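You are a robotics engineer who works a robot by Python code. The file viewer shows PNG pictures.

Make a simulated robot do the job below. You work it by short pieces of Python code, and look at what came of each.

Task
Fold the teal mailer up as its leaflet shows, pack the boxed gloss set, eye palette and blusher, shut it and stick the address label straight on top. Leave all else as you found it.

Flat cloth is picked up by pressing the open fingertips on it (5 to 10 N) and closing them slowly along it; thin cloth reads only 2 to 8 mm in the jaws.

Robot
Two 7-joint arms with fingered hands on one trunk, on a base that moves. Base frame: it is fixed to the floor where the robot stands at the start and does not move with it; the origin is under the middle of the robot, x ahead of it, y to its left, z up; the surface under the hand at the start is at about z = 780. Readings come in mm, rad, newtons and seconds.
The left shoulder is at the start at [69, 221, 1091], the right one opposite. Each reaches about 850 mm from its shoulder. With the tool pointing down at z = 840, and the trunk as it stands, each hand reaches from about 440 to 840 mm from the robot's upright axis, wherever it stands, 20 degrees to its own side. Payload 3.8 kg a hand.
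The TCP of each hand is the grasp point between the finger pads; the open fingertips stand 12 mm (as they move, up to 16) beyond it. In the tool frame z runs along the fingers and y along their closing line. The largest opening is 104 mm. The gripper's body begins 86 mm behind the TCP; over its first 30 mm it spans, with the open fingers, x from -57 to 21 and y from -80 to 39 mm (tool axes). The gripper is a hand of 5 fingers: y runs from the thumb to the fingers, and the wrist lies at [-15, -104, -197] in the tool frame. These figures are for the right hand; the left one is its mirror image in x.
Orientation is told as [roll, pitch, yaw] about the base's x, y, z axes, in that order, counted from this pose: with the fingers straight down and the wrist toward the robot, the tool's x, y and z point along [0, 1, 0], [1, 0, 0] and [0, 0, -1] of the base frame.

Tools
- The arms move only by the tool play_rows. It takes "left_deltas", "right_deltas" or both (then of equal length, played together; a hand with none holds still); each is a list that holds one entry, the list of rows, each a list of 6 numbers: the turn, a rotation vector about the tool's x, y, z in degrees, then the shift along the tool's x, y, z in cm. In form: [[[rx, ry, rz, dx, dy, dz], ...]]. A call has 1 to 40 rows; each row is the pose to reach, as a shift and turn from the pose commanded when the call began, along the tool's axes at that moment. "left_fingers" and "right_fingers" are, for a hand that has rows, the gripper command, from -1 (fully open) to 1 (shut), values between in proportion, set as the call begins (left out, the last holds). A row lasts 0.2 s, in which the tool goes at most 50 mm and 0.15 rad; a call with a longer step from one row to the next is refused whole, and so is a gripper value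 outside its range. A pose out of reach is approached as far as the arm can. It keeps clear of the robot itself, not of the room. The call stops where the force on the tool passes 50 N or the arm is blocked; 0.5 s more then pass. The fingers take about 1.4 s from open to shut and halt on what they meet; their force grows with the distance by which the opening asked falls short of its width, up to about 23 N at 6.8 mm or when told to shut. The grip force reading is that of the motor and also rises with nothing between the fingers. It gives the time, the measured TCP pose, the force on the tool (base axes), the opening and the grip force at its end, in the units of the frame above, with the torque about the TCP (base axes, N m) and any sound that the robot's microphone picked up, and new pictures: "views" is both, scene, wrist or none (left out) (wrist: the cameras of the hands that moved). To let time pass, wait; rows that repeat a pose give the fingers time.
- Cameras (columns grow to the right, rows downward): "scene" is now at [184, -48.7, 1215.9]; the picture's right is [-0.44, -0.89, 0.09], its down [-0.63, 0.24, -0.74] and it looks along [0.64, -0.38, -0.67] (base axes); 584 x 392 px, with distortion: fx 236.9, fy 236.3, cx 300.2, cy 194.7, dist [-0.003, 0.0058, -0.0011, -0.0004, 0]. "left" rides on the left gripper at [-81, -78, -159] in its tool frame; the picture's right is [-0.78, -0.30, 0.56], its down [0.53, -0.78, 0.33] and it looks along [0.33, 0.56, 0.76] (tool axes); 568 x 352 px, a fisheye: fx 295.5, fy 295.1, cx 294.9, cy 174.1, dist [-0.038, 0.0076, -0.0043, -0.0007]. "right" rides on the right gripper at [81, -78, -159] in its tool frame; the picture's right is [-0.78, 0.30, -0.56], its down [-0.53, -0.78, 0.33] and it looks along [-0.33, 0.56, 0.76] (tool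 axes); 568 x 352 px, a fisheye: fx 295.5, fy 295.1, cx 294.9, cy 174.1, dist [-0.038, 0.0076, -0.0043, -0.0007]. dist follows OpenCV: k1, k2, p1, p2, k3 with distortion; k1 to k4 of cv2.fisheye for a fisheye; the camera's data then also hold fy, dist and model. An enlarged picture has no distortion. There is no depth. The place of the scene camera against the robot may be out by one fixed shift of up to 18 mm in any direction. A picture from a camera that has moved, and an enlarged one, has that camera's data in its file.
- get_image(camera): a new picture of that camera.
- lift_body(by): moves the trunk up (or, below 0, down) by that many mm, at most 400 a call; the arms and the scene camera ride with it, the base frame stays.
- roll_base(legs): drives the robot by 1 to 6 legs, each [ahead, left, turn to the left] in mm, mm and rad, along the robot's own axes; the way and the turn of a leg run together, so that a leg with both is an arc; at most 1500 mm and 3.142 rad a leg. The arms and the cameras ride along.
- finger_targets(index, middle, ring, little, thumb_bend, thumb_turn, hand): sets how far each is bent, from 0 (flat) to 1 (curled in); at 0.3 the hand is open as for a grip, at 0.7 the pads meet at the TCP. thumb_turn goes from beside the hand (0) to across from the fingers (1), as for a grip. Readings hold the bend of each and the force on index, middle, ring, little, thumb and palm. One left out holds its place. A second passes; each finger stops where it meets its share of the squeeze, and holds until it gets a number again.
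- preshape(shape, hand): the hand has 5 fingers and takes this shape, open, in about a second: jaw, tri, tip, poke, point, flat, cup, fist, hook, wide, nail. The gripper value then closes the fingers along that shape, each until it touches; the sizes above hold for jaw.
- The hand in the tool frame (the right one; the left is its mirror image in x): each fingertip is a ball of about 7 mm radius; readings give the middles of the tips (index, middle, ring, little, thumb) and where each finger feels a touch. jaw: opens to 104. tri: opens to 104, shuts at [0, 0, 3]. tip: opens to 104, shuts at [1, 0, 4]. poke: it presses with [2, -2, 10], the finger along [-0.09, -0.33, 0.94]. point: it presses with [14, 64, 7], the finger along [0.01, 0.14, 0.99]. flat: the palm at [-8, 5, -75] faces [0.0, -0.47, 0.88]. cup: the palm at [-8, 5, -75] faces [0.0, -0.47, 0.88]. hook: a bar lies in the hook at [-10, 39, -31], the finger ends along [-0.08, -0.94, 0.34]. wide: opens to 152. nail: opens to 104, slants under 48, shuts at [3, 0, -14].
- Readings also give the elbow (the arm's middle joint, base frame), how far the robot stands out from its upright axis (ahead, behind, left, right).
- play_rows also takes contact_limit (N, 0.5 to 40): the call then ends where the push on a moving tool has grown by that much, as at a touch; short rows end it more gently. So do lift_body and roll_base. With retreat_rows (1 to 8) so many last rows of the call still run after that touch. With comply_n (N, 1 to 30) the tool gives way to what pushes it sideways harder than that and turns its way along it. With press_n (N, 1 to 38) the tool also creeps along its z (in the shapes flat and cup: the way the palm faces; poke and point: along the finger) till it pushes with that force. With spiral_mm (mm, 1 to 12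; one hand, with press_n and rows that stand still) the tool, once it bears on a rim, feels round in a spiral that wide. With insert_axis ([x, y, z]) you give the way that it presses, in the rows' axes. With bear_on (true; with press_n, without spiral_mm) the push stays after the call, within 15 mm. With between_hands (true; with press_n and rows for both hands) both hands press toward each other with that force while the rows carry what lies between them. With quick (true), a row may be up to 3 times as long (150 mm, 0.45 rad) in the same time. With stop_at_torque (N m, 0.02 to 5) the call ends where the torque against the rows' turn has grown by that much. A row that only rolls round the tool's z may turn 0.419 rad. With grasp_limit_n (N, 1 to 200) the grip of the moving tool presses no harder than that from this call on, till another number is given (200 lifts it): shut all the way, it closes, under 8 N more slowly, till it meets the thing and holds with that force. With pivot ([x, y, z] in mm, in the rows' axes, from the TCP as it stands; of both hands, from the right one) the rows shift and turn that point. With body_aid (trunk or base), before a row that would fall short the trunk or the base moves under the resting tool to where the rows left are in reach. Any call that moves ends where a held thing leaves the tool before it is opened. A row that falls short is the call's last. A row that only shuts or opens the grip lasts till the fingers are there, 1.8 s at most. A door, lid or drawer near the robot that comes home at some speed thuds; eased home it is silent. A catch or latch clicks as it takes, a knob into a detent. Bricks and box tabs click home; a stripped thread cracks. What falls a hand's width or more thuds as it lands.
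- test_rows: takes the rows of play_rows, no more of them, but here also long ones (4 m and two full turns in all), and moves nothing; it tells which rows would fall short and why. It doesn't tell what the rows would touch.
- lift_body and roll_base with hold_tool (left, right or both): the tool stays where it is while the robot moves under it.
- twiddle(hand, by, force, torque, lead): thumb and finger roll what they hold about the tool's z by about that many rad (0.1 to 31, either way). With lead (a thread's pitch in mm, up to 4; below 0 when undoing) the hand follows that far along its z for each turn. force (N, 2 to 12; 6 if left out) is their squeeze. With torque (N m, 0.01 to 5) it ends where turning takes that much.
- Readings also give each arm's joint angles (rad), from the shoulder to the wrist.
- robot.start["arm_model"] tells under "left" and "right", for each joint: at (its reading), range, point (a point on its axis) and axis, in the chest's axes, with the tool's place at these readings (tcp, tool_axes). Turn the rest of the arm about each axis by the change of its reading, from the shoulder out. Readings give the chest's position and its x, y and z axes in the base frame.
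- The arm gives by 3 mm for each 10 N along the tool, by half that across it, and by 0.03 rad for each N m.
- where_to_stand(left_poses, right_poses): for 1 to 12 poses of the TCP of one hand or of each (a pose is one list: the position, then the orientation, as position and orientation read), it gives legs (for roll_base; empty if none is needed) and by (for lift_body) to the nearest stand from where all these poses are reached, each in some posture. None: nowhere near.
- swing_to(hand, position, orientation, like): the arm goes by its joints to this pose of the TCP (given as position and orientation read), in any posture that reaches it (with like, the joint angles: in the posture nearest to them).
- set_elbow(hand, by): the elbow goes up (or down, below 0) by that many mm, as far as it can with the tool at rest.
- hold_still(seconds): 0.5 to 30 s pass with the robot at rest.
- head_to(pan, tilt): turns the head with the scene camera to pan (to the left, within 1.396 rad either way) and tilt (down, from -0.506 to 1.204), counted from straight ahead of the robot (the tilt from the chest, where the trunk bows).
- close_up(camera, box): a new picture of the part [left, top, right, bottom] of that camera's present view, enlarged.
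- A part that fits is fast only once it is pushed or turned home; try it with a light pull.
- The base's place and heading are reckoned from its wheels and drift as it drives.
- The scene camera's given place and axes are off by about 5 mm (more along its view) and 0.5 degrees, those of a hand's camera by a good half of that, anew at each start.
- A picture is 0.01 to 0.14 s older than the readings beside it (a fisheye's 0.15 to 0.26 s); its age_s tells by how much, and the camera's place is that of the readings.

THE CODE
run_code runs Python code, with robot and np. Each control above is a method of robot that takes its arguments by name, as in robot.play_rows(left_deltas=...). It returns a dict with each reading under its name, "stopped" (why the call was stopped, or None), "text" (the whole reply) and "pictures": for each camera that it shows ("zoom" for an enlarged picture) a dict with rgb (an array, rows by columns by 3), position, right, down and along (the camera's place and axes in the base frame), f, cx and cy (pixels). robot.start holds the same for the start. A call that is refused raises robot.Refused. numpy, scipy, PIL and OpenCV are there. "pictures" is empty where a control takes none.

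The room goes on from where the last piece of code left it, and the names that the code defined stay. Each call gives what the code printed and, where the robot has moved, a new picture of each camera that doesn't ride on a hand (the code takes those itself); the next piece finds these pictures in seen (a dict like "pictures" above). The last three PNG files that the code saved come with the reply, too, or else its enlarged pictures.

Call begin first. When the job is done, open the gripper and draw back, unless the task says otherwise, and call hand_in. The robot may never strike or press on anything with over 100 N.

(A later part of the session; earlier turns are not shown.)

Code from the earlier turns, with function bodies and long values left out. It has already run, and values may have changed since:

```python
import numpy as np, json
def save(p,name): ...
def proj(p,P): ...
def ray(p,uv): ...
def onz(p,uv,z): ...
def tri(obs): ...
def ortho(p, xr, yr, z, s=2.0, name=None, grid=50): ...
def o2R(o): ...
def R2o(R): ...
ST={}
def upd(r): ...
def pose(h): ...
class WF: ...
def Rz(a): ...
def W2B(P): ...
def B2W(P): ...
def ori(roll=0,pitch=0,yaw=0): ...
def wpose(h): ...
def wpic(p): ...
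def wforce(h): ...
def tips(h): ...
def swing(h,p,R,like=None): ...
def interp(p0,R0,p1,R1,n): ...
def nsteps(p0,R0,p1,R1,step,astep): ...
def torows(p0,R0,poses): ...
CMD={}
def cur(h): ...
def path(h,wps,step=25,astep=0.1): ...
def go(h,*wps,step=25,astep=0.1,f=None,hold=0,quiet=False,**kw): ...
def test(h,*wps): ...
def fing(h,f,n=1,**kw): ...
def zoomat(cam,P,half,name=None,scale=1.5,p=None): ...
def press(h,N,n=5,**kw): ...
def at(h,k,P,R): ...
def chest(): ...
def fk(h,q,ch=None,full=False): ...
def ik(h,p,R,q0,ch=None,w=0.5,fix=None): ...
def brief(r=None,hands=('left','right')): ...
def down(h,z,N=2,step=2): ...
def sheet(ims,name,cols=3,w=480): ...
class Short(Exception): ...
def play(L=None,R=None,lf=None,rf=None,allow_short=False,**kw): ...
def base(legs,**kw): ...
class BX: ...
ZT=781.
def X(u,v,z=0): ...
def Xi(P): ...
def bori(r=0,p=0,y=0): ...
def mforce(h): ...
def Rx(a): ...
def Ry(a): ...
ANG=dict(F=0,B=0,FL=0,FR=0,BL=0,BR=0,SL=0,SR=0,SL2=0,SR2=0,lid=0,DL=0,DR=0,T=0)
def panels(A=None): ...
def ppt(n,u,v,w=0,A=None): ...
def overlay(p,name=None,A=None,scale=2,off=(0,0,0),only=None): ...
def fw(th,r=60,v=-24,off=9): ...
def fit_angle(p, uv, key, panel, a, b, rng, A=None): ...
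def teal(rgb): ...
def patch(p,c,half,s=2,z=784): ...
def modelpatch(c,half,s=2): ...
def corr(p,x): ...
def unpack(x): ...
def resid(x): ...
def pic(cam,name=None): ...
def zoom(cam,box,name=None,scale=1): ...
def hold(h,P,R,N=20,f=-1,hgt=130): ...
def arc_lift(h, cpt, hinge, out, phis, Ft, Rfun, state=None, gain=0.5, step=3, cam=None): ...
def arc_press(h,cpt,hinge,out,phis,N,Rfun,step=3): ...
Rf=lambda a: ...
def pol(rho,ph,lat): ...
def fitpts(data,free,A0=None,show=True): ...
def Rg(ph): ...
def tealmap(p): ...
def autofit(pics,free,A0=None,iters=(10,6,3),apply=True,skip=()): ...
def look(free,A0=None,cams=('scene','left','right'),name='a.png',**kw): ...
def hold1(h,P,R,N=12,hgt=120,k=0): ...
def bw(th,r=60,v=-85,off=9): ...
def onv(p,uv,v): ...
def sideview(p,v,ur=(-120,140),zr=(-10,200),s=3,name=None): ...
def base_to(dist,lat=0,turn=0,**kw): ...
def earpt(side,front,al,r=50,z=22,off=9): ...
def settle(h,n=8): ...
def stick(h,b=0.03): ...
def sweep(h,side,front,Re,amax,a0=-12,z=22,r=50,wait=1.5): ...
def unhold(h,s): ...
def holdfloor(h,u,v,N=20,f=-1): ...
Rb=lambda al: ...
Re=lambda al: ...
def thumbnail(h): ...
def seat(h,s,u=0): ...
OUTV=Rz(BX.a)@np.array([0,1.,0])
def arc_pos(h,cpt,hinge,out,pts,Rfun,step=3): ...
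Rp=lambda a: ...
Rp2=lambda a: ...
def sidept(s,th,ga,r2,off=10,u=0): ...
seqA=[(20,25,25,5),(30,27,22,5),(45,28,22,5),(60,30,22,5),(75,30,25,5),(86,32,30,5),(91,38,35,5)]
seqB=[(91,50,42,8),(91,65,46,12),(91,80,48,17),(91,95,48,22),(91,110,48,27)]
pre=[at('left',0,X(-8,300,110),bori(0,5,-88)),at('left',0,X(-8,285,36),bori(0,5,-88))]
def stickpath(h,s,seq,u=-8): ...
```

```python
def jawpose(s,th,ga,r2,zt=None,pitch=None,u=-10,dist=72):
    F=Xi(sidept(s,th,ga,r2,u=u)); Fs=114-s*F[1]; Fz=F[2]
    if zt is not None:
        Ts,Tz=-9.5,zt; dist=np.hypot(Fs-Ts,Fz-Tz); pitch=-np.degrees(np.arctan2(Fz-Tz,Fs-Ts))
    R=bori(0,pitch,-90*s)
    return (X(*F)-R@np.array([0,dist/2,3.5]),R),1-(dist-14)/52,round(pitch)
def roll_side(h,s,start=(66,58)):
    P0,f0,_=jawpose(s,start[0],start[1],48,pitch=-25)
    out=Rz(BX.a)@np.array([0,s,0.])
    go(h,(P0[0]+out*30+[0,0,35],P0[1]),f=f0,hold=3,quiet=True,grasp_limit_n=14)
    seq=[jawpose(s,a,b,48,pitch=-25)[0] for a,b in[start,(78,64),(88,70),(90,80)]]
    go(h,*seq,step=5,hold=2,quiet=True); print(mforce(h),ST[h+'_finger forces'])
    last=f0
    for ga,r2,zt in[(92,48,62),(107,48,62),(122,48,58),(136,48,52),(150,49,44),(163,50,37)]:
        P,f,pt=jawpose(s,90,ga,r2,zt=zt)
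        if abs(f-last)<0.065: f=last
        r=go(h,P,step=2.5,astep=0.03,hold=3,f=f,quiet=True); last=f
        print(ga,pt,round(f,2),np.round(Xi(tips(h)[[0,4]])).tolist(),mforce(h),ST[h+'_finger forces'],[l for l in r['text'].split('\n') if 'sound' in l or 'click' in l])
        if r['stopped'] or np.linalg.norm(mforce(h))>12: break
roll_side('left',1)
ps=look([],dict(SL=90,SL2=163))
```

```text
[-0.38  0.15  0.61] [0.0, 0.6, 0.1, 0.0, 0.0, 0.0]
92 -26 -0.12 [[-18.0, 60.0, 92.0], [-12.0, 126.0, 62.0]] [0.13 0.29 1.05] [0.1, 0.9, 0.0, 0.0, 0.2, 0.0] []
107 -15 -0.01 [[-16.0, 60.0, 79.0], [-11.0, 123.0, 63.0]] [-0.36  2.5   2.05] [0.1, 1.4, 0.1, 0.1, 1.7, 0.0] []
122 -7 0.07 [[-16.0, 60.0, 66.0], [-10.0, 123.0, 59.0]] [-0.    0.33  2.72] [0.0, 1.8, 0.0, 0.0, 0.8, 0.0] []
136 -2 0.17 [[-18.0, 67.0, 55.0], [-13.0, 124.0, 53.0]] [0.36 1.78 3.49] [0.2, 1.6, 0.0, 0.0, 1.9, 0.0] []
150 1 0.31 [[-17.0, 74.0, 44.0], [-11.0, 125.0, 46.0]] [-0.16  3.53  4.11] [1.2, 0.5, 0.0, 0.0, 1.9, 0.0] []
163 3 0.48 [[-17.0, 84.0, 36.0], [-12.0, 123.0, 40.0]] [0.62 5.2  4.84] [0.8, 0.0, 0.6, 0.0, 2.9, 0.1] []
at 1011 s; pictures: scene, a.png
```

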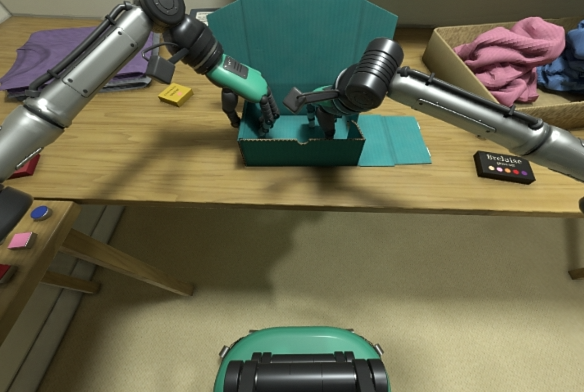

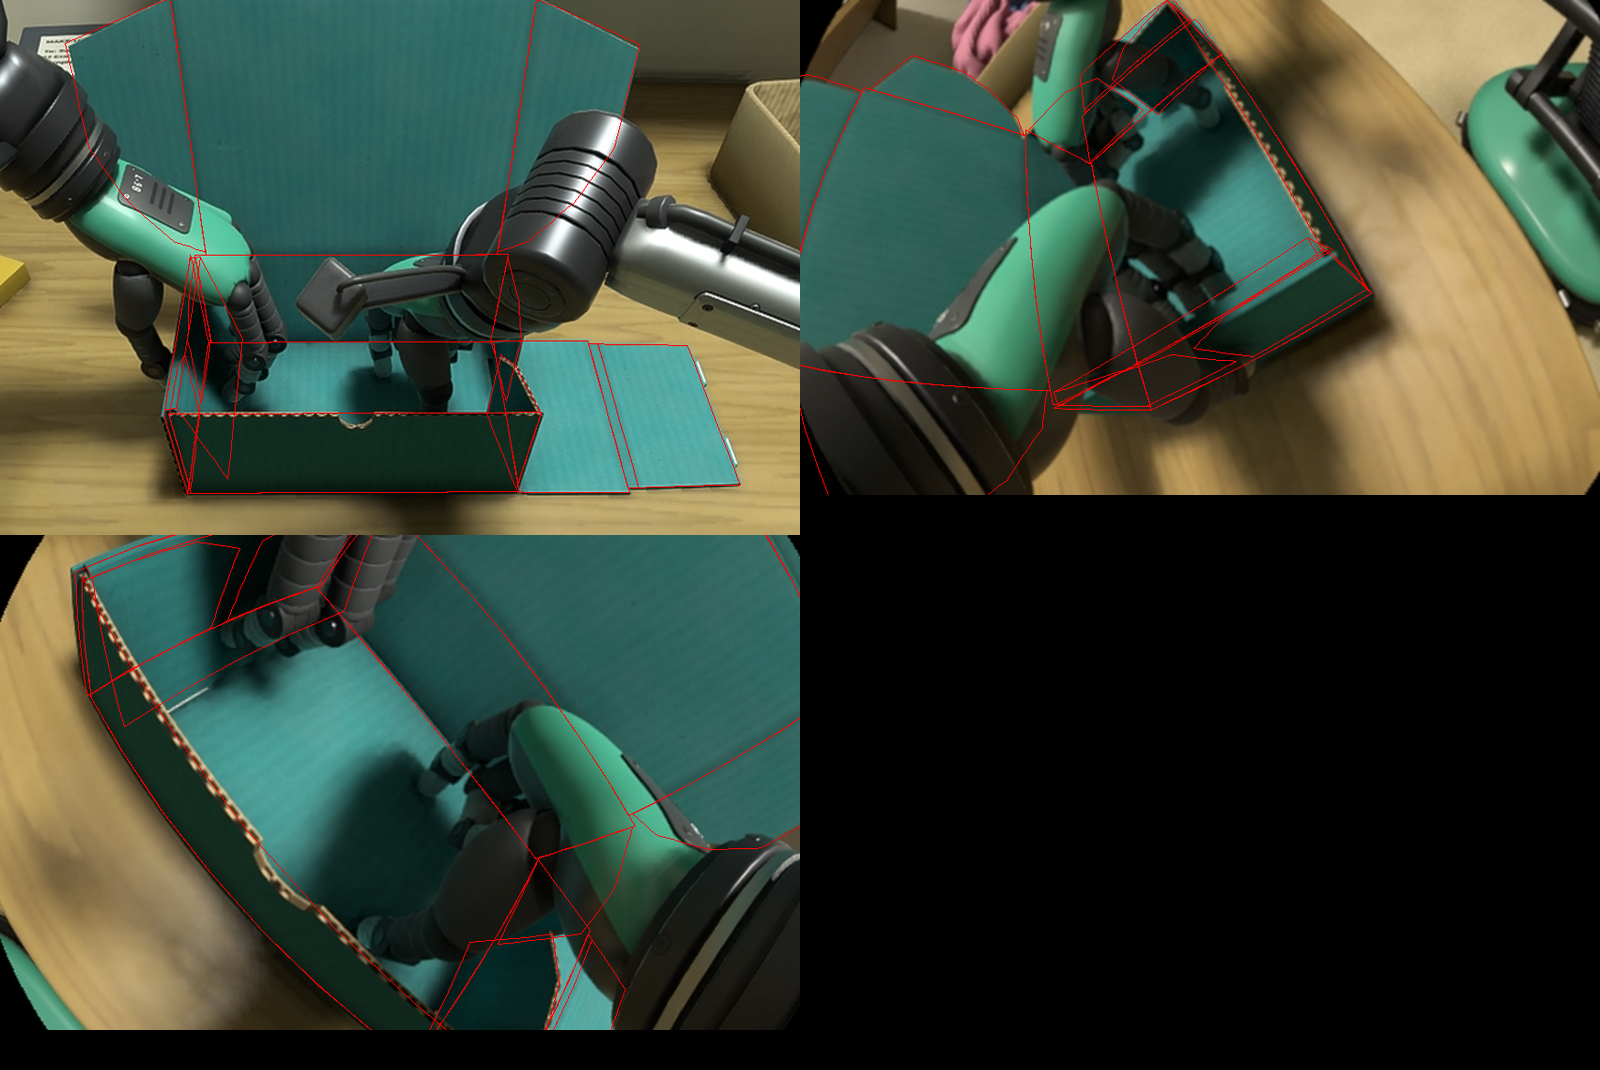

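```python
P,f,pt=jawpose(1,90,180,48,zt=34); print(Xi(P[0]),f,pt,Xi(cur('left')[0]))
P=(P[0]+[0,0,1.5],P[1])
r=go('left',P,step=2,astep=0.03,hold=4,f=0.7,grasp_limit_n=20); print(np.round(Xi(tips('left')[[0,4]])).tolist())
r=fing('left',1,5); brief(r); print(np.round(Xi(tips('left')[[0,4]])).tolist(),ST['left_touch'])
zoomat('right',X(-20,100,10),90,'a.png',1.5)
```

```text
[-10.         109.58806822  35.87567435] 0.7463659932470565 7 [-10.         102.78170288  39.50445827]
t=1013 stop=
 left p=[-70.7 185.6 818.7] o=[ -0.3   7.1 -88.9] F=[0.  3.2 0.2] open=17.7 ff=[1.5, 0.2, 0.1, 0.0, 5.2, 0.1]
[[-18.0, 97.0, 33.0], [-12.0, 123.0, 36.0]]
t=1015 stop=
 left p=[-69.8 188.5 818. ] o=[ -0.3   7.1 -88.8] F=[0.3 7.4 0.3] open=11.8 ff=[6.0, 1.9, 1.0, 0.0, 16.1, 0.0]
 right p=[-59.2  38.2 794.4] o=[-0.2 -0.5 21.3] F=[-1.1 -3.  22.2] open=70.6 ff=[8.9, 0.0, 0.0, 0.1, 13.3, 0.1]
[[-17.0, 104.0, 34.0], [-10.0, 123.0, 37.0]] [[-5.8, 5.0, 2.6], [11.3, 5.0, 2.9], [26.6, 4.4, -0.1], None, [0.0, -5.0, 0.7]]
at 1015 s; pictures: scene, a.png
```

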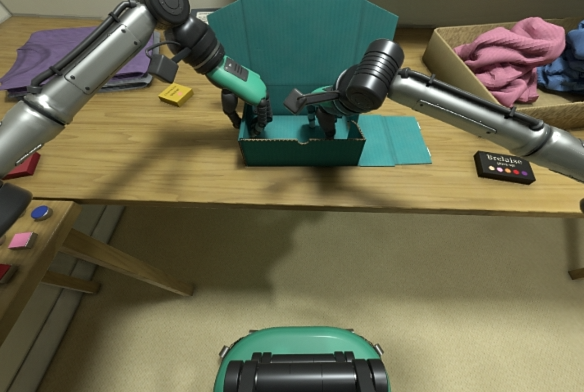

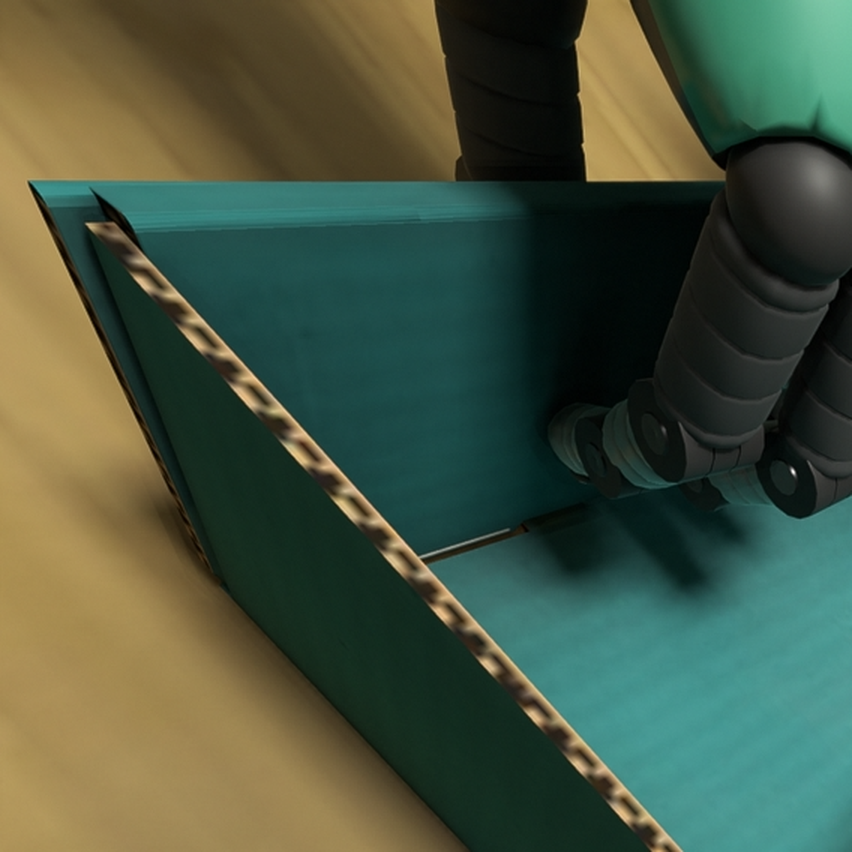

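```python
print([k for k in ST.keys()])
go('left',cur('left')[0]+Rz(BX.a)@np.array([0,3,0]),hold=2)
r=fing('left',0.55,4); brief(r,('left',))
r=fing('left',0.2,4); brief(r,('left',))
zoomat('right',X(-20,100,10),90,'a.png',1.5)
```

```text
['stopped', 'text', 'clock', 'left_position', 'left_orientation', 'left_wrist_force', 'left_ft_torque', 'left_opening', 'left_gripper_force', 'left_shape', 'left_bend', 'left_finger forces', 'left_fingertips', 'left_joint angles', 'left_elbow', 'right_position', 'right_orientation', 'right_wrist_force', 'right_ft_torque', 'right_opening', 'right_gripper_force', 'right_shape', 'right_bend', 'right_finger forces', 'right_fingertips', 'right_joint angles', 'right_elbow', 'trunk travel left (down, up)', 'robot x, y, heading', 'stands out', 'chest position', 'chest axes', 'head pan, tilt', "left joints allow a turn about the tool's z of", "right joints allow a turn about the tool's z of", 'left_mean force', 'right_mean force', 'stopped in row 10 (left hand)', 'left_touch', 'stopped in row 5 (left hand)', 'left_still pressing with', 'right_touch', 'right hand out of reach, approached as far as the arm can', 'stopped in row 6 (left hand)', 'stopped in row 6 (right hand)', 'stopped in row 7 (right hand)', 'stopped in row 9 (left hand)', 'stopped in row 8 (right hand)', 'stopped in row 7 (left hand)', 'stopped in row 8 (left hand)', 'right_still pressing with']
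t=1016 stop=
 left p=[-69.7 187.8 817.5] o=[ -0.3   7.  -88.9] F=[-1.2  2.7  1.4] open=11.8 ff=[7.9, 3.3, 1.5, 0.0, 15.5, 0.0]
t=1018 stop=
 left p=[-69.  187.5 818.6] o=[ -0.3   7.  -88.9] F=[ 0.6 -1.  -0.4] open=23.8 ff=[0.8, 0.6, 0.0, 0.1, 0.1, 0.1]
t=1019 stop=
 left p=[-69.  187.8 818.8] o=[ -0.3   7.  -88.9] F=[ 0.2 -0.3 -0.2] open=42.0 ff=[0.8, 0.2, 0.0, 0.0, 0.0, 0.1]
at 1019 s; pictures: scene, a.png
```

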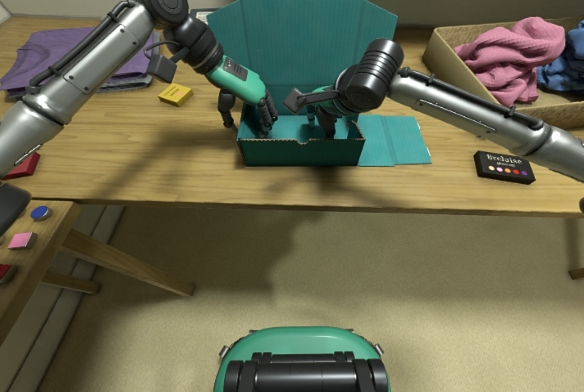

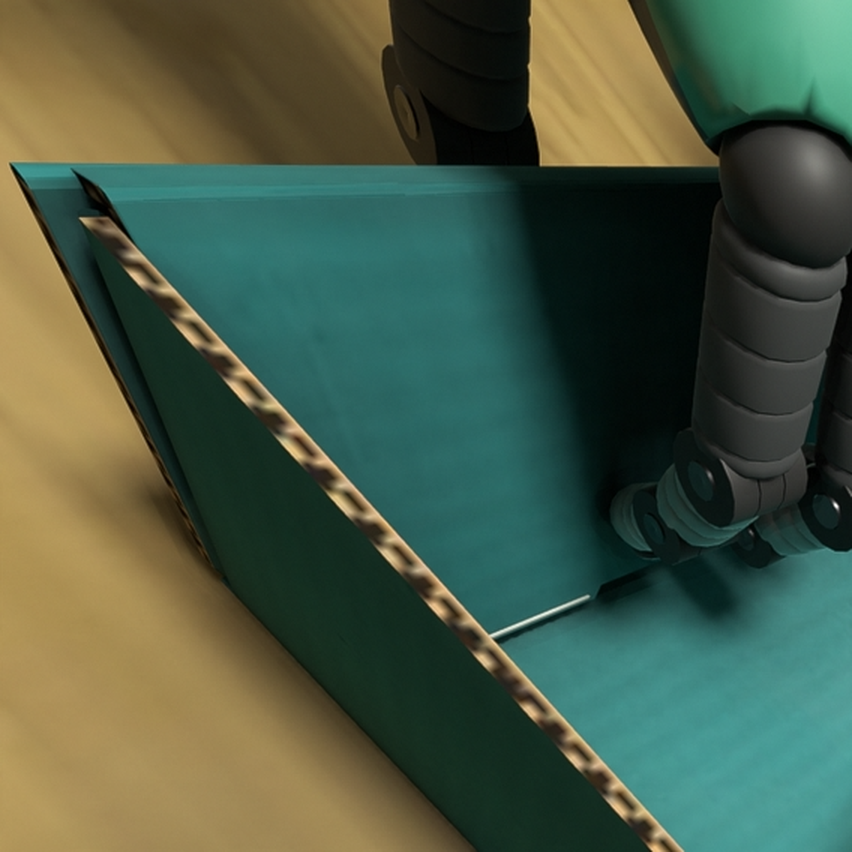

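```python
r=fing('left',1,6,grasp_limit_n=200); brief(r,('left',))
a=zoomat('right',X(-35,106,5),45); b=zoomat('scene',X(-76,112,70),22)
p0,R0=cur('left')
r=go('left',(p0+[0,0,-6],R0),step=1,hold=3); print(r['text'])
c=zoomat('right',X(-35,106,5),45); d=zoomat('scene',X(-76,112,70),22)
sheet([a,b,c,d],'a.png',2,600)
```

```text
t=1023 stop=
 left p=[-69.3 193.  817.7] o=[ -0.3   7.3 -88.5] F=[-0.4 10.1  0. ] open=18.5 ff=[3.9, 1.2, 0.5, 0.0, 16.1, 0.0]
t=1025 stop=
 left p=[-70.1 192.6 815.4] o=[ -0.1   7.1 -88.6] F=[-1.5 11.4  8.8] open=16.3 ff=[5.0, 1.8, 0.9, 0.0, 19.0, 0.0]
clock: 1025.3
left_position: [634.7, -36.0, 815.4]
left_orientation: [-0.001, 0.124, -1.796]
left_wrist_force: [1.4, 11.4, 8.8]
left_mean force: [1.58, 11.46, 8.84]
left_ft_torque: [-0.04, 0.02, -0.01]
left_opening: 16.3
left_gripper_force: 23.1
left_shape: jaw
left_bend: [0.65, 0.66, 0.64, 0.64, 0.74, 1.0]
left_finger forces: [5.0, 1.8, 0.9, 0.0, 19.0, 0.0]
left_fingertips: [[-5.1, 14.7, 1.6], [10.9, 16.2, 0.9], [27.0, 16.1, -0.6], [42.2, 18.3, -12.6], [0.0, -3.8, 0.8]]
left_touch: [[-5.0, 10.1, 3.2], [11.1, 9.9, 1.3], [27.0, 9.7, -0.1], -, [0.3, 0.6, 0.2]]
left_joint angles: [1.304, 0.586, -0.925, 1.403, 1.51, -1.501, -0.908]
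left_elbow: [440.2, 258.1, 959.8]
right_position: [606.8, -188.7, 794.3]
right_orientation: [-0.006, -0.005, 0.117]
right_wrist_force: [0.2, -3.4, 21.2]
right_mean force: [-0.86, -3.06, 21.31]
right_still pressing with: 22
right_ft_torque: [-0.02, 0.37, 0.0]
right_opening: 69.9
right_gripper_force: 0.0
right_shape: tip
right_bend: [0.42, 0.93, 0.95, 0.96, 0.43, 1.0]
right_finger forces: [7.3, 0.0, 0.0, 0.0, 14.4, 0.1]
right_fingertips: [[-0.4, 42.4, 3.8], [-9.1, -2.3, -46.8], [-25.6, -7.0, -55.2], [-35.5, -8.0, -62.1], [0.7, -42.7, 3.2]]
right_touch: [[2.5, 46.0, 11.1], -, -, -, [4.1, -46.9, 11.1]]
right_joint angles: [1.353, 0.606, -1.251, 1.782, 0.759, -1.22, 0.803]
right_elbow: [270.8, -448.0, 961.5]
left joints allow a turn about the tool's z of: [1.92, -3.84]
trunk travel left (down, up): [-153.0, 303.0]
robot x, y, heading: [51.2, -21.8, -0.233]
stands out: [636.0, 380.0, 444.0, 435.0]
chest position: [89.0, -29.9, 1076.1]
chest axes: [[0.9464, -0.222, -0.2344], [0.2281, 0.9736, -0.0011], [0.2284, -0.0524, 0.9721]]
head pan, tilt: [0.0, 0.798]
at 1025 s; pictures: scene, a.png
```

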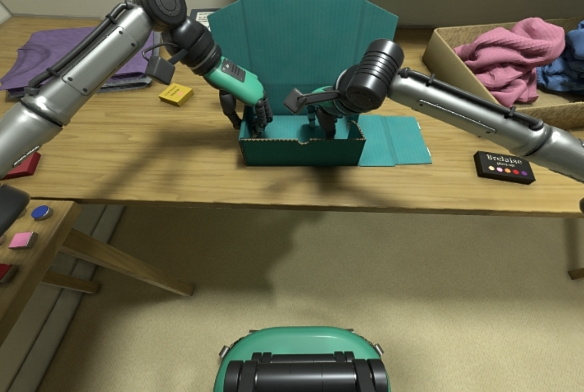

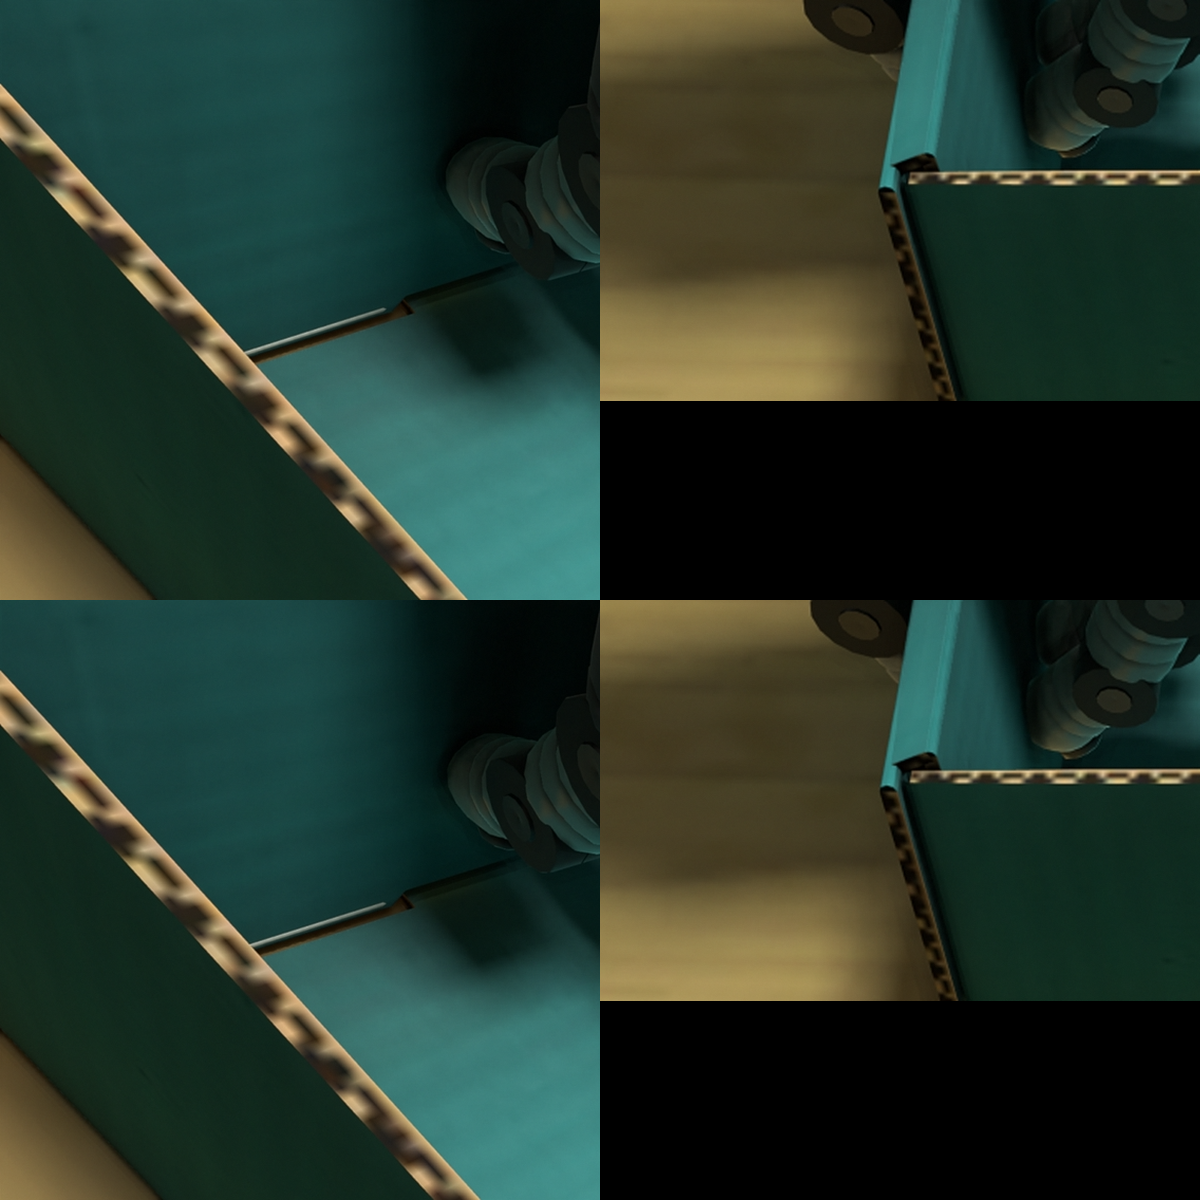

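```python
def snd(r): return [l for l in r['text'].split('\n') if any(k in l.lower() for k in('sound','click','heard','thud','crack','micro'))]
for i in range(6):
    F=mforce('left')@OUTV
    if abs(F)<2: break
    r=go('left',cur('left')[0]+OUTV*np.clip(F*0.35,-3,3),step=1,hold=3,quiet=True); print(mforce('left'),ST['left_finger forces'],ST['left_opening'],snd(r))
for i in range(4):
    r=go('left',cur('left')[0]+[0,0,-3],step=1,hold=3,quiet=True); print(Xi(wpose('left')[0]).round(1),mforce('left'),ST['left_finger forces'],ST['left_opening'],snd(r))
c=zoomat('right',X(-35,106,5),45); d=zoomat('scene',X(-76,112,70),22)
sheet([c,d],'a.png',2,600)
```

```text
[-0.86  7.15  8.11] [5.3, 2.9, 1.9, 0.1, 17.2, 0.0] 16.4 []
[-0.17  3.23  7.13] [6.3, 4.2, 3.6, 0.0, 17.1, 0.1] 15.3 []
[0.37 1.02 6.65] [6.6, 4.8, 3.7, 0.0, 16.1, 0.0] 15.3 []
[-11.3 117.9  34.8] [-0.12  1.21 11.72] [6.4, 5.3, 3.8, 0.1, 17.0, 0.0] 15.3 []
[-10.8 118.1  34.3] [-0.64  1.6  14.2 ] [6.6, 5.7, 3.6, 0.0, 17.8, 0.0] 15.2 []
[-11.3 118.8  34. ] [-1.42  3.86 18.37] [10.5, 4.4, 2.6, 0.0, 21.6, 0.0] 14.5 []
[-11.2 118.8  33.6] [-1.75  4.49 22.07] [10.8, 4.8, 2.6, 0.1, 22.3, 0.1] 14.5 []
at 1035 s; pictures: scene, a.png
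```

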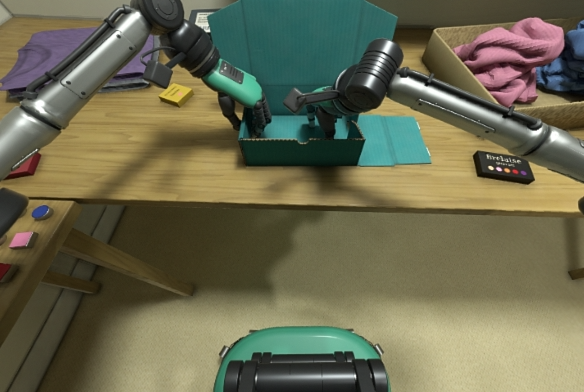

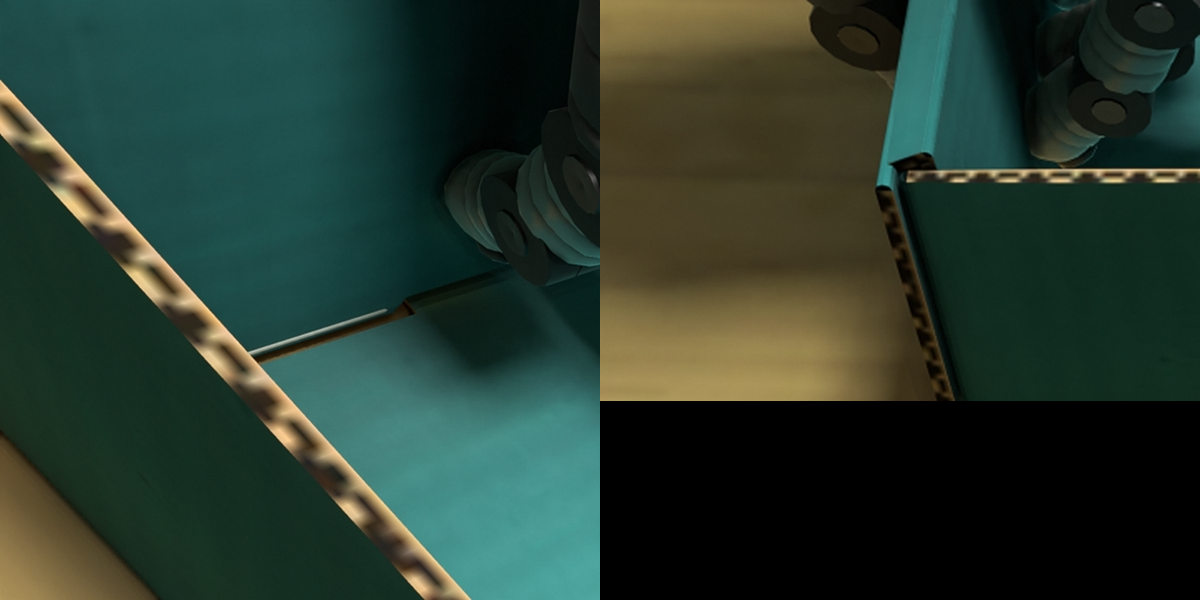

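```python
r=go('left',cur('left')[0]+[0,0,13],step=2,hold=3)
r=fing('left',1,4,grasp_limit_n=8); brief(r,('left',))
CMD.pop('right',None)
go('right',wpose('right')[0]+[0,0,14],step=5,quiet=True)
go('right',(X(-20,-45,120),bori(0,0,25)),(X(-80,-60,150),bori(0,0,30)),step=15,quiet=True)
upd(robot.preshape(shape='point',hand='right')); settle('right'); print(ST['right_fingertips'])
RP=bori(0,8,32)
t=test('right',at('right',0,X(-54,107,125),RP),at('right',0,X(-54,107,88),RP))
if 'every row' in t['text']:
    go('right',at('right',0,X(-56,107,125),RP),at('right',0,X(-56,107,100),RP),step=12,hold=3)
    a=zoomat('scene',X(-60,108,85),35); b=zoomat('right',X(-60,108,80),60); c=zoomat('left',X(-60,108,80),60)
    sheet([a,b,c],'a.png',3,520); print(Xi(tips('right')[0])); brief()
```

```text
t=1037 stop=
 left p=[-69.5 196.5 816. ] o=[ -0.1   6.7 -88.8] F=[0.7 0.3 3.1] open=14.1 ff=[9.3, 4.5, 2.4, 0.1, 17.6, 0.0]
t=1038 stop=
 left p=[-69.4 196.3 816.1] o=[ -0.2   6.9 -88.8] F=[0.4 2.  2.9] open=15.0 ff=[2.0, 1.1, 0.9, 0.1, 5.7, 0.0]
[[12.3, 64.1, -0.3], [-9.9, -6.4, -57.2], [-24.7, -10.7, -62.3], [-36.9, -10.1, -66.9], [18.2, 30.8, -27.2]]
every row is in reach
right fingertips at the last pose, as now bent (base frame): [[590.0, -37.0, 868.0], [539.0, -79.0, 934.0], [542.0, -94.0, 940.0], [547.0, -105.0, 945.0], [562.0, -42.0, 899.0]]
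t=1051 stop=
 right p=[-159.4  135.8  889.1] o=[ 0.1  8.1 33.2] F=[-1.  -0.4 -0.5] open=0.0 ff=[0.0, 0.1, 0.1, 0.0, 0.0, 0.0]
[-54.16442037 106.54658284  99.41319603]
t=1051 stop=
 left p=[-68.9 194.8 813.4] o=[ -0.3   6.9 -88.9] F=[-1.1  0.6  3.7] open=12.6 ff=[1.9, 0.9, 1.0, 0.1, 4.5, 0.0]
 right p=[-159.4  135.8  889.1] o=[ 0.1  8.1 33.2] F=[-1.  -0.4 -0.5] open=0.0 ff=[0.0, 0.1, 0.1, 0.0, 0.0, 0.0]
at 1051 s; pictures: scene, a.png
```

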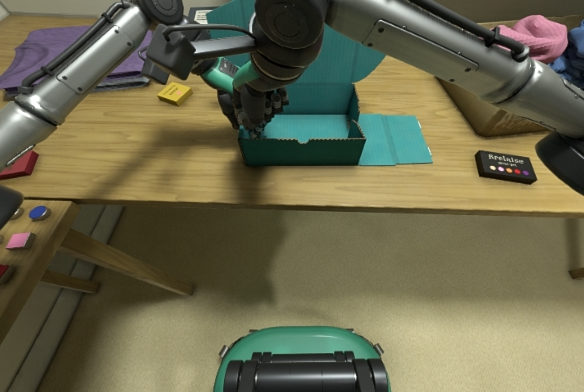

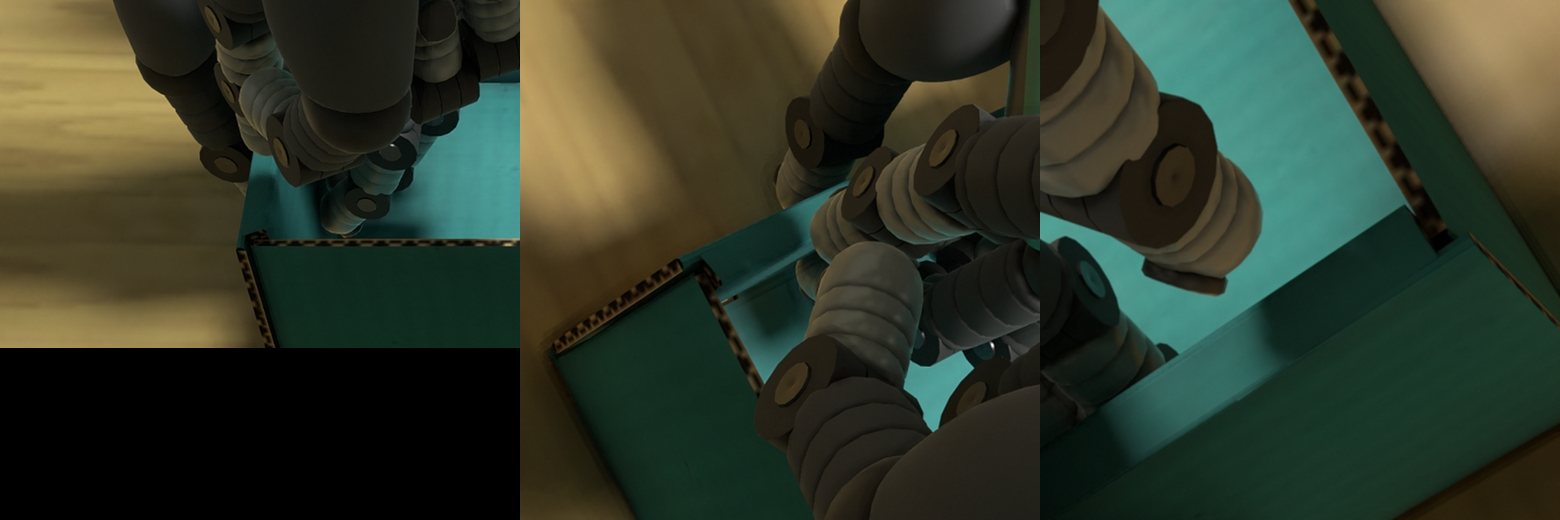

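```python
def sp(p,xy,w=520): k=p['rgb'].shape[1]/w; return (p,(xy[0]*k-0.5,xy[1]*k-0.5))
Pc,res=tri([sp(a,(265,231)),sp(c,(368,207))]); print(Xi(Pc),res)
Pc2,res=tri([sp(a,(239,248)),sp(c,(432,235)),sp(b,(160,261))]); print(Xi(Pc2),res)
r=down('right',ZT+75,N=2); print(Xi(tips('right')[0]),ST['right_touch'][0])
for i in range(7):
    r=go('right',cur('right')[0]+[0,0,-1.5],step=0.75,hold=3,quiet=True)
    print(Xi(tips('right')[0]).round(1),mforce('right'),ST['right_touch'][0],ST['left_opening'],snd(r))
    if mforce('right')[2]>24 or snd(r): break
a=zoomat('scene',X(-60,108,85),35); b=zoomat('right',X(-60,108,80),60); c=zoomat('left',X(-60,108,80),60)
sheet([a,b,c],'a.png',3,520)
```

```text
[-73.63134208 108.09788617  78.36665546] [np.float64(1.128655604614264), np.float64(1.1286556046142566)]
[-78.20112799 115.92071632  77.43008141] [np.float64(1.9152640828056728), np.float64(0.5947968461412371), np.float64(1.802493604058424)]
t=1053 stop=stopped in row 9 (right hand): the force on the tool changed by as much as was asked; the commanded pose now l
 right p=[-161.2  136.5  875.8] o=[ 0.2  8.  33.2] F=[0.2 0.6 0.9] open=0.0 ff=[0.9, 0.0, 0.1, 0.1, 0.0, 0.0]
[-57.84788498 108.79409226  87.02891169] [14.8, 69.0, 5.8]
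[-57.7 109.   87. ] [ 0.13 -0.23  2.47] [14.1, 68.7, 4.4] 10.7 []
[-58.1 108.4  86.2] [-0.56 -0.59  4.93] [13.7, 69.3, 5.5] 10.7 []
[-58.5 107.   85.4] [-0.39 -1.48  6.17] [15.1, 68.4, 5.4] 10.5 []
[-57.1 107.   84.6] [-1.22 -2.1   9.27] [14.0, 69.4, 5.0] 9.7 []
[-58.6 107.   85. ] [-0.64 -2.04 10.01] [13.4, 68.1, 5.1] 9.7 []
[-55.5 107.4  84. ] [-2.44 -3.15 13.65] [15.1, 69.0, 4.7] 9.6 []
[-56.1 108.7  84.5] [-2.71 -2.94 14.72] [14.7, 68.2, 5.3] 9.6 []
at 1062 s; pictures: scene, a.png
```

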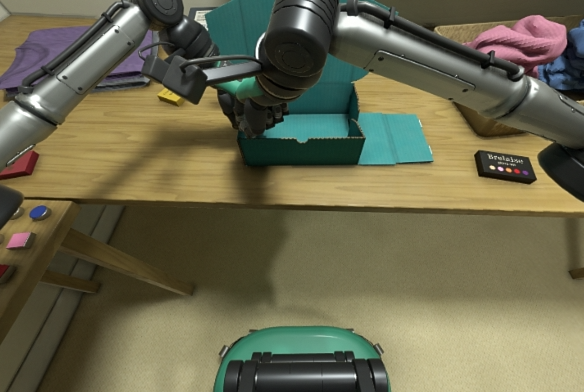

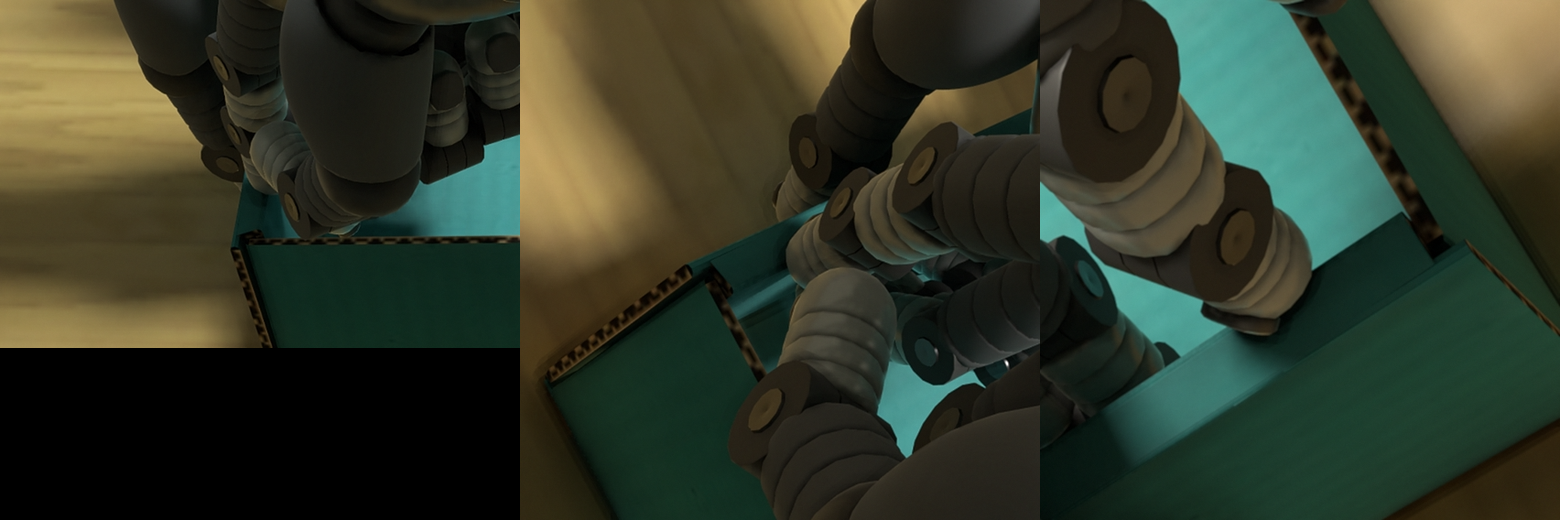

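```python
for i in range(8):
    r=go('right',cur('right')[0]+[-0.3,-0.4,-1.8],step=0.75,hold=3,quiet=True)
    print(Xi(tips('right')[0]).round(1),mforce('right'),ST['right_touch'][0],ST['left_opening'],np.round(wforce('left'),1),snd(r))
    if mforce('right')[2]>27 or snd(r): break
a=zoomat('scene',X(-60,108,85),35); b=zoomat('right',X(-60,108,80),60); c=zoomat('left',X(-60,108,80),60)
sheet([a,b,c],'a.png',3,520); print(r['text'][-600:])
```

```text
[-55.3 107.7  84.9] [-2.39 -3.26 16.12] [13.4, 69.3, 4.5] 9.6 [2.4 2.6 0.5] []
[-57.8 107.4  84.3] [-2.73 -3.06 17.93] [13.7, 68.5, 4.9] 9.6 [3.  1.  0.3] []
[-56.7 107.9  83.8] [-3.01 -3.14 20.65] [13.9, 69.4, 4.9] 9.6 [2.3 2.6 0. ] []
[-55.7 108.   85.1] [-2.71 -2.71 22.33] [14.7, 70.0, 4.0] 9.6 [3.3 2.8 0. ] []
[-56.3 108.1  84.2] [-2.83 -3.35 24.57] [13.9, 69.5, 4.9] 9.6 [3.2 2.6 0.4] []
[-56.6 108.4  84.4] [-2.57 -2.84 25.64] [15.2, 69.0, 5.3] 9.6 [3.8 2.1 0.6] []
[-56.4 107.3  83.3] [-3.04 -3.32 28.64] [14.6, 68.7, 4.6] 9.6 [ 4.4  2.4 -0.3] []
.1], [-9.9, -6.4, -57.2], [-24.7, -10.7, -62.3], [-36.9, -10.1, -66.9], [18.2, 30.8, -27.2]]
right_touch: [[14.6, 68.7, 4.6], -, -, -, -]
right_joint angles: [1.504, 0.415, -1.257, 1.943, 0.934, -1.449, 0.866]
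right_elbow: [317.9, -404.7, 989.1]
right joints allow a turn about the tool's z of: [2.269, -2.443]
trunk travel left (down, up): [-152.0, 304.0]
robot x, y, heading: [51.2, -21.8, -0.233]
stands out: [637.0, 380.0, 446.0, 374.0]
chest position: [88.6, -29.9, 1074.3]
chest axes: [[0.946, -0.2216, -0.2365], [0.2283, 0.9736, 0.0007], [0.2301, -0.0547, 0.9716]]
head pan, tilt: [0.0, 0.798]
at 1072 s; pictures: scene, a.png
```

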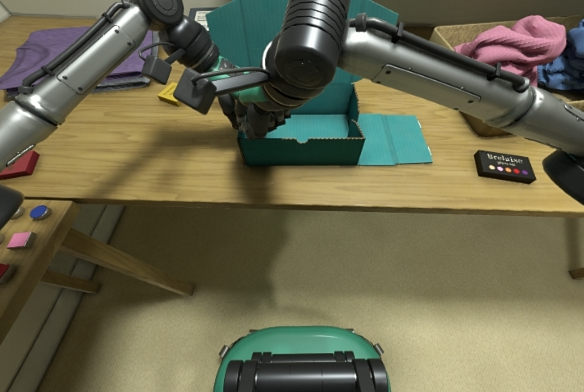

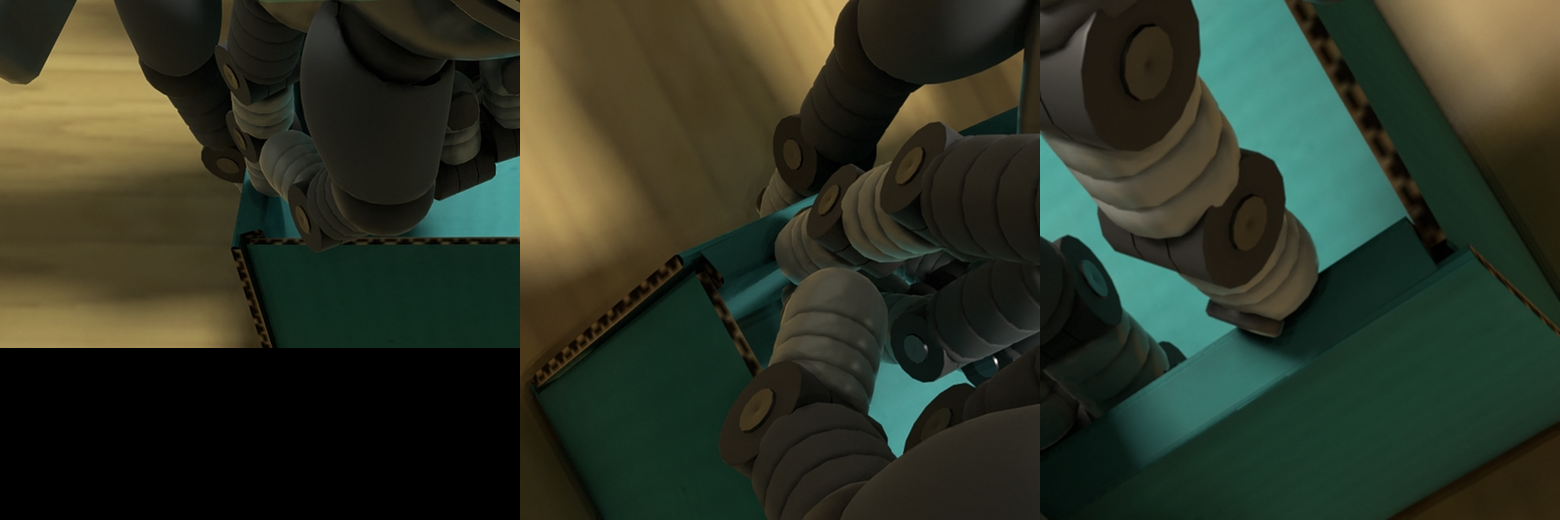

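```python
r=fing('left',0.45,5); print(ST['left_finger forces'],ST['left_opening'],mforce('right'),snd(r))
for i in range(4):
    r=go('right',cur('right')[0]+[0.6,0.8,6],step=1.5,hold=2,quiet=True); print(mforce('right'),ST['left_finger forces'],snd(r))
go('right',cur('right')[0]+[0,0,30],(X(-30,-10,110),bori(0,0,45)),step=15,hold=2,quiet=True)
print(ST['left_finger forces'])
a=zoomat('scene',X(-60,108,60),35); b=zoomat('right',X(-20,105,10),70)
sheet([a,b],'a.png',2,780)
```

```text
[0.0, 0.0, 0.1, 0.1, 0.0, 0.0] 30.7 [-1.97 -2.2  28.14] []
[ 1.45  1.55 20.49] [0.1, 0.1, 0.0, 0.0, 0.0, 0.1] []
[ 3.03  2.99 13.07] [0.1, 0.1, 0.0, 0.1, 0.0, 0.0] []
[2.21 1.93 7.84] [0.1, 0.0, 0.0, 0.0, 0.1, 0.0] []
[-0.08  0.14  0.66] [0.0, 0.1, 0.0, 0.1, 0.0, 0.0] []
[0.0, 0.0, 0.0, 0.1, 0.1, 0.1]
at 1084 s; pictures: scene, a.png
```

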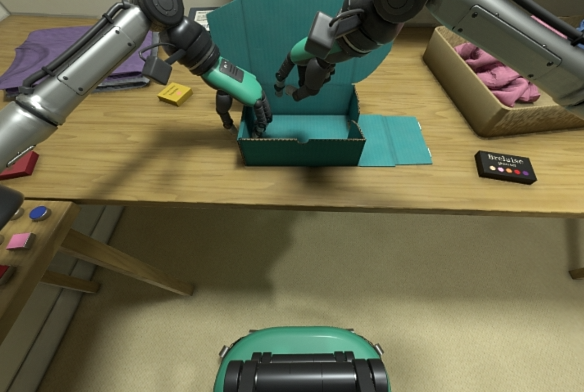

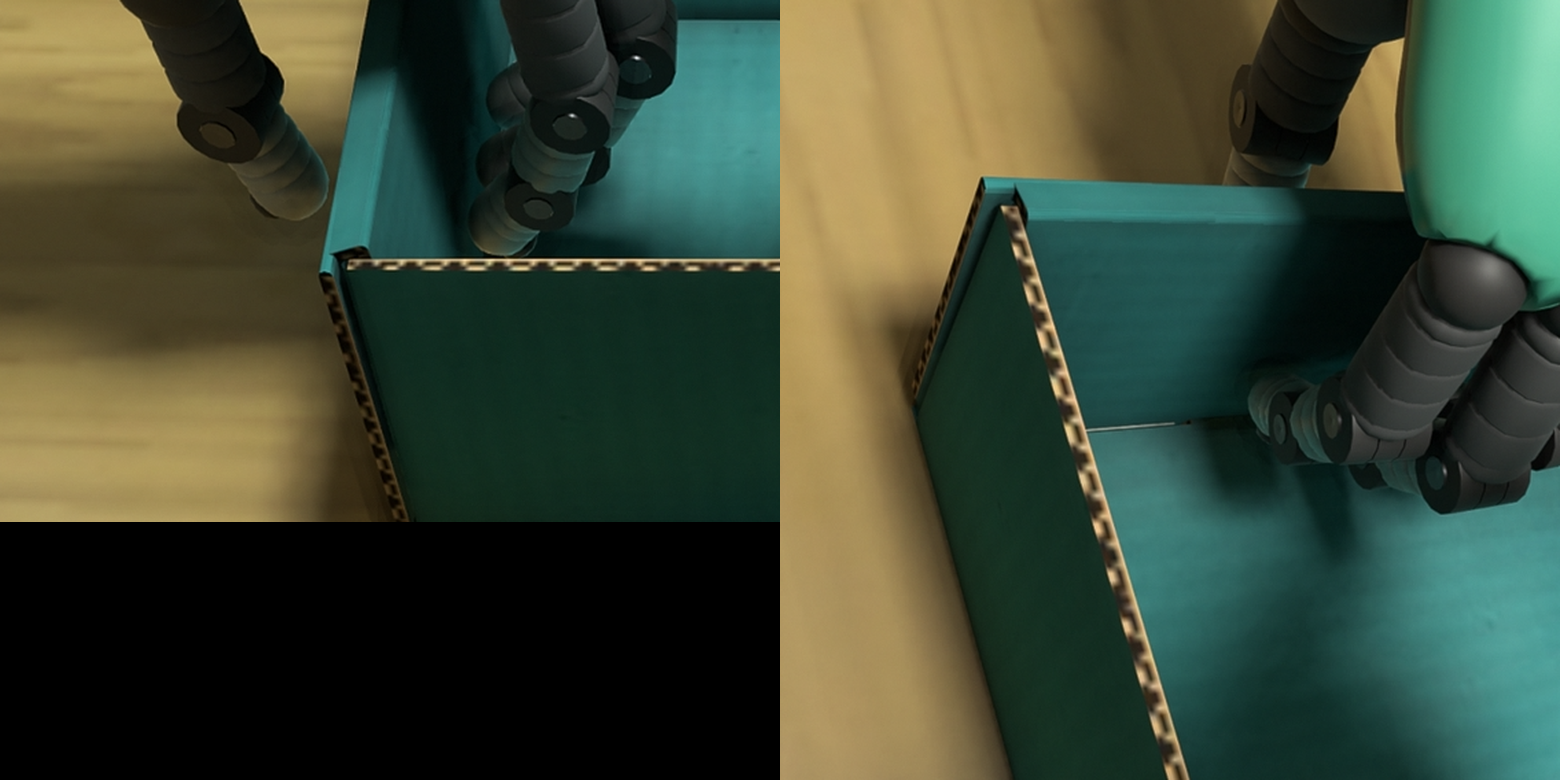

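```python
go('left',cur('left')[0]+[0,0,70],(X(-20,270,170),bori(0,0,-75)),step=12,quiet=True)
ANG.update(SL=90,SL2=180)
ps=look(['u','v','a','B','lid'],name='b.png',skip=('SL','spL','IL'))
go('right',(X(10,-20,95),bori(0,-15,62)),hold=2,quiet=True); upd(robot.hold_still(seconds=0.5))
p=pic('right'); print(Xi(p['position']))
a=zoomat('right',X(-40,106,3),28,p=p); b=zoomat('right',X(40,106,3),28,p=p); c=zoomat('scene',X(40,106,3),18); 
sheet([a,b,c,p],'a.png',2,600)
```

```text
fit {'u': '-57.6(0.8)', 'v': '74.4(0.7)', 'a': '1.2(0.2)', 'B': '83.8(1.0)', 'lid': '-4.6(1.3)'} n 103 med 0.46
[-117.83757527  -84.62980959  229.14622818]
at 1091 s; pictures: scene, b.png, a.png
```

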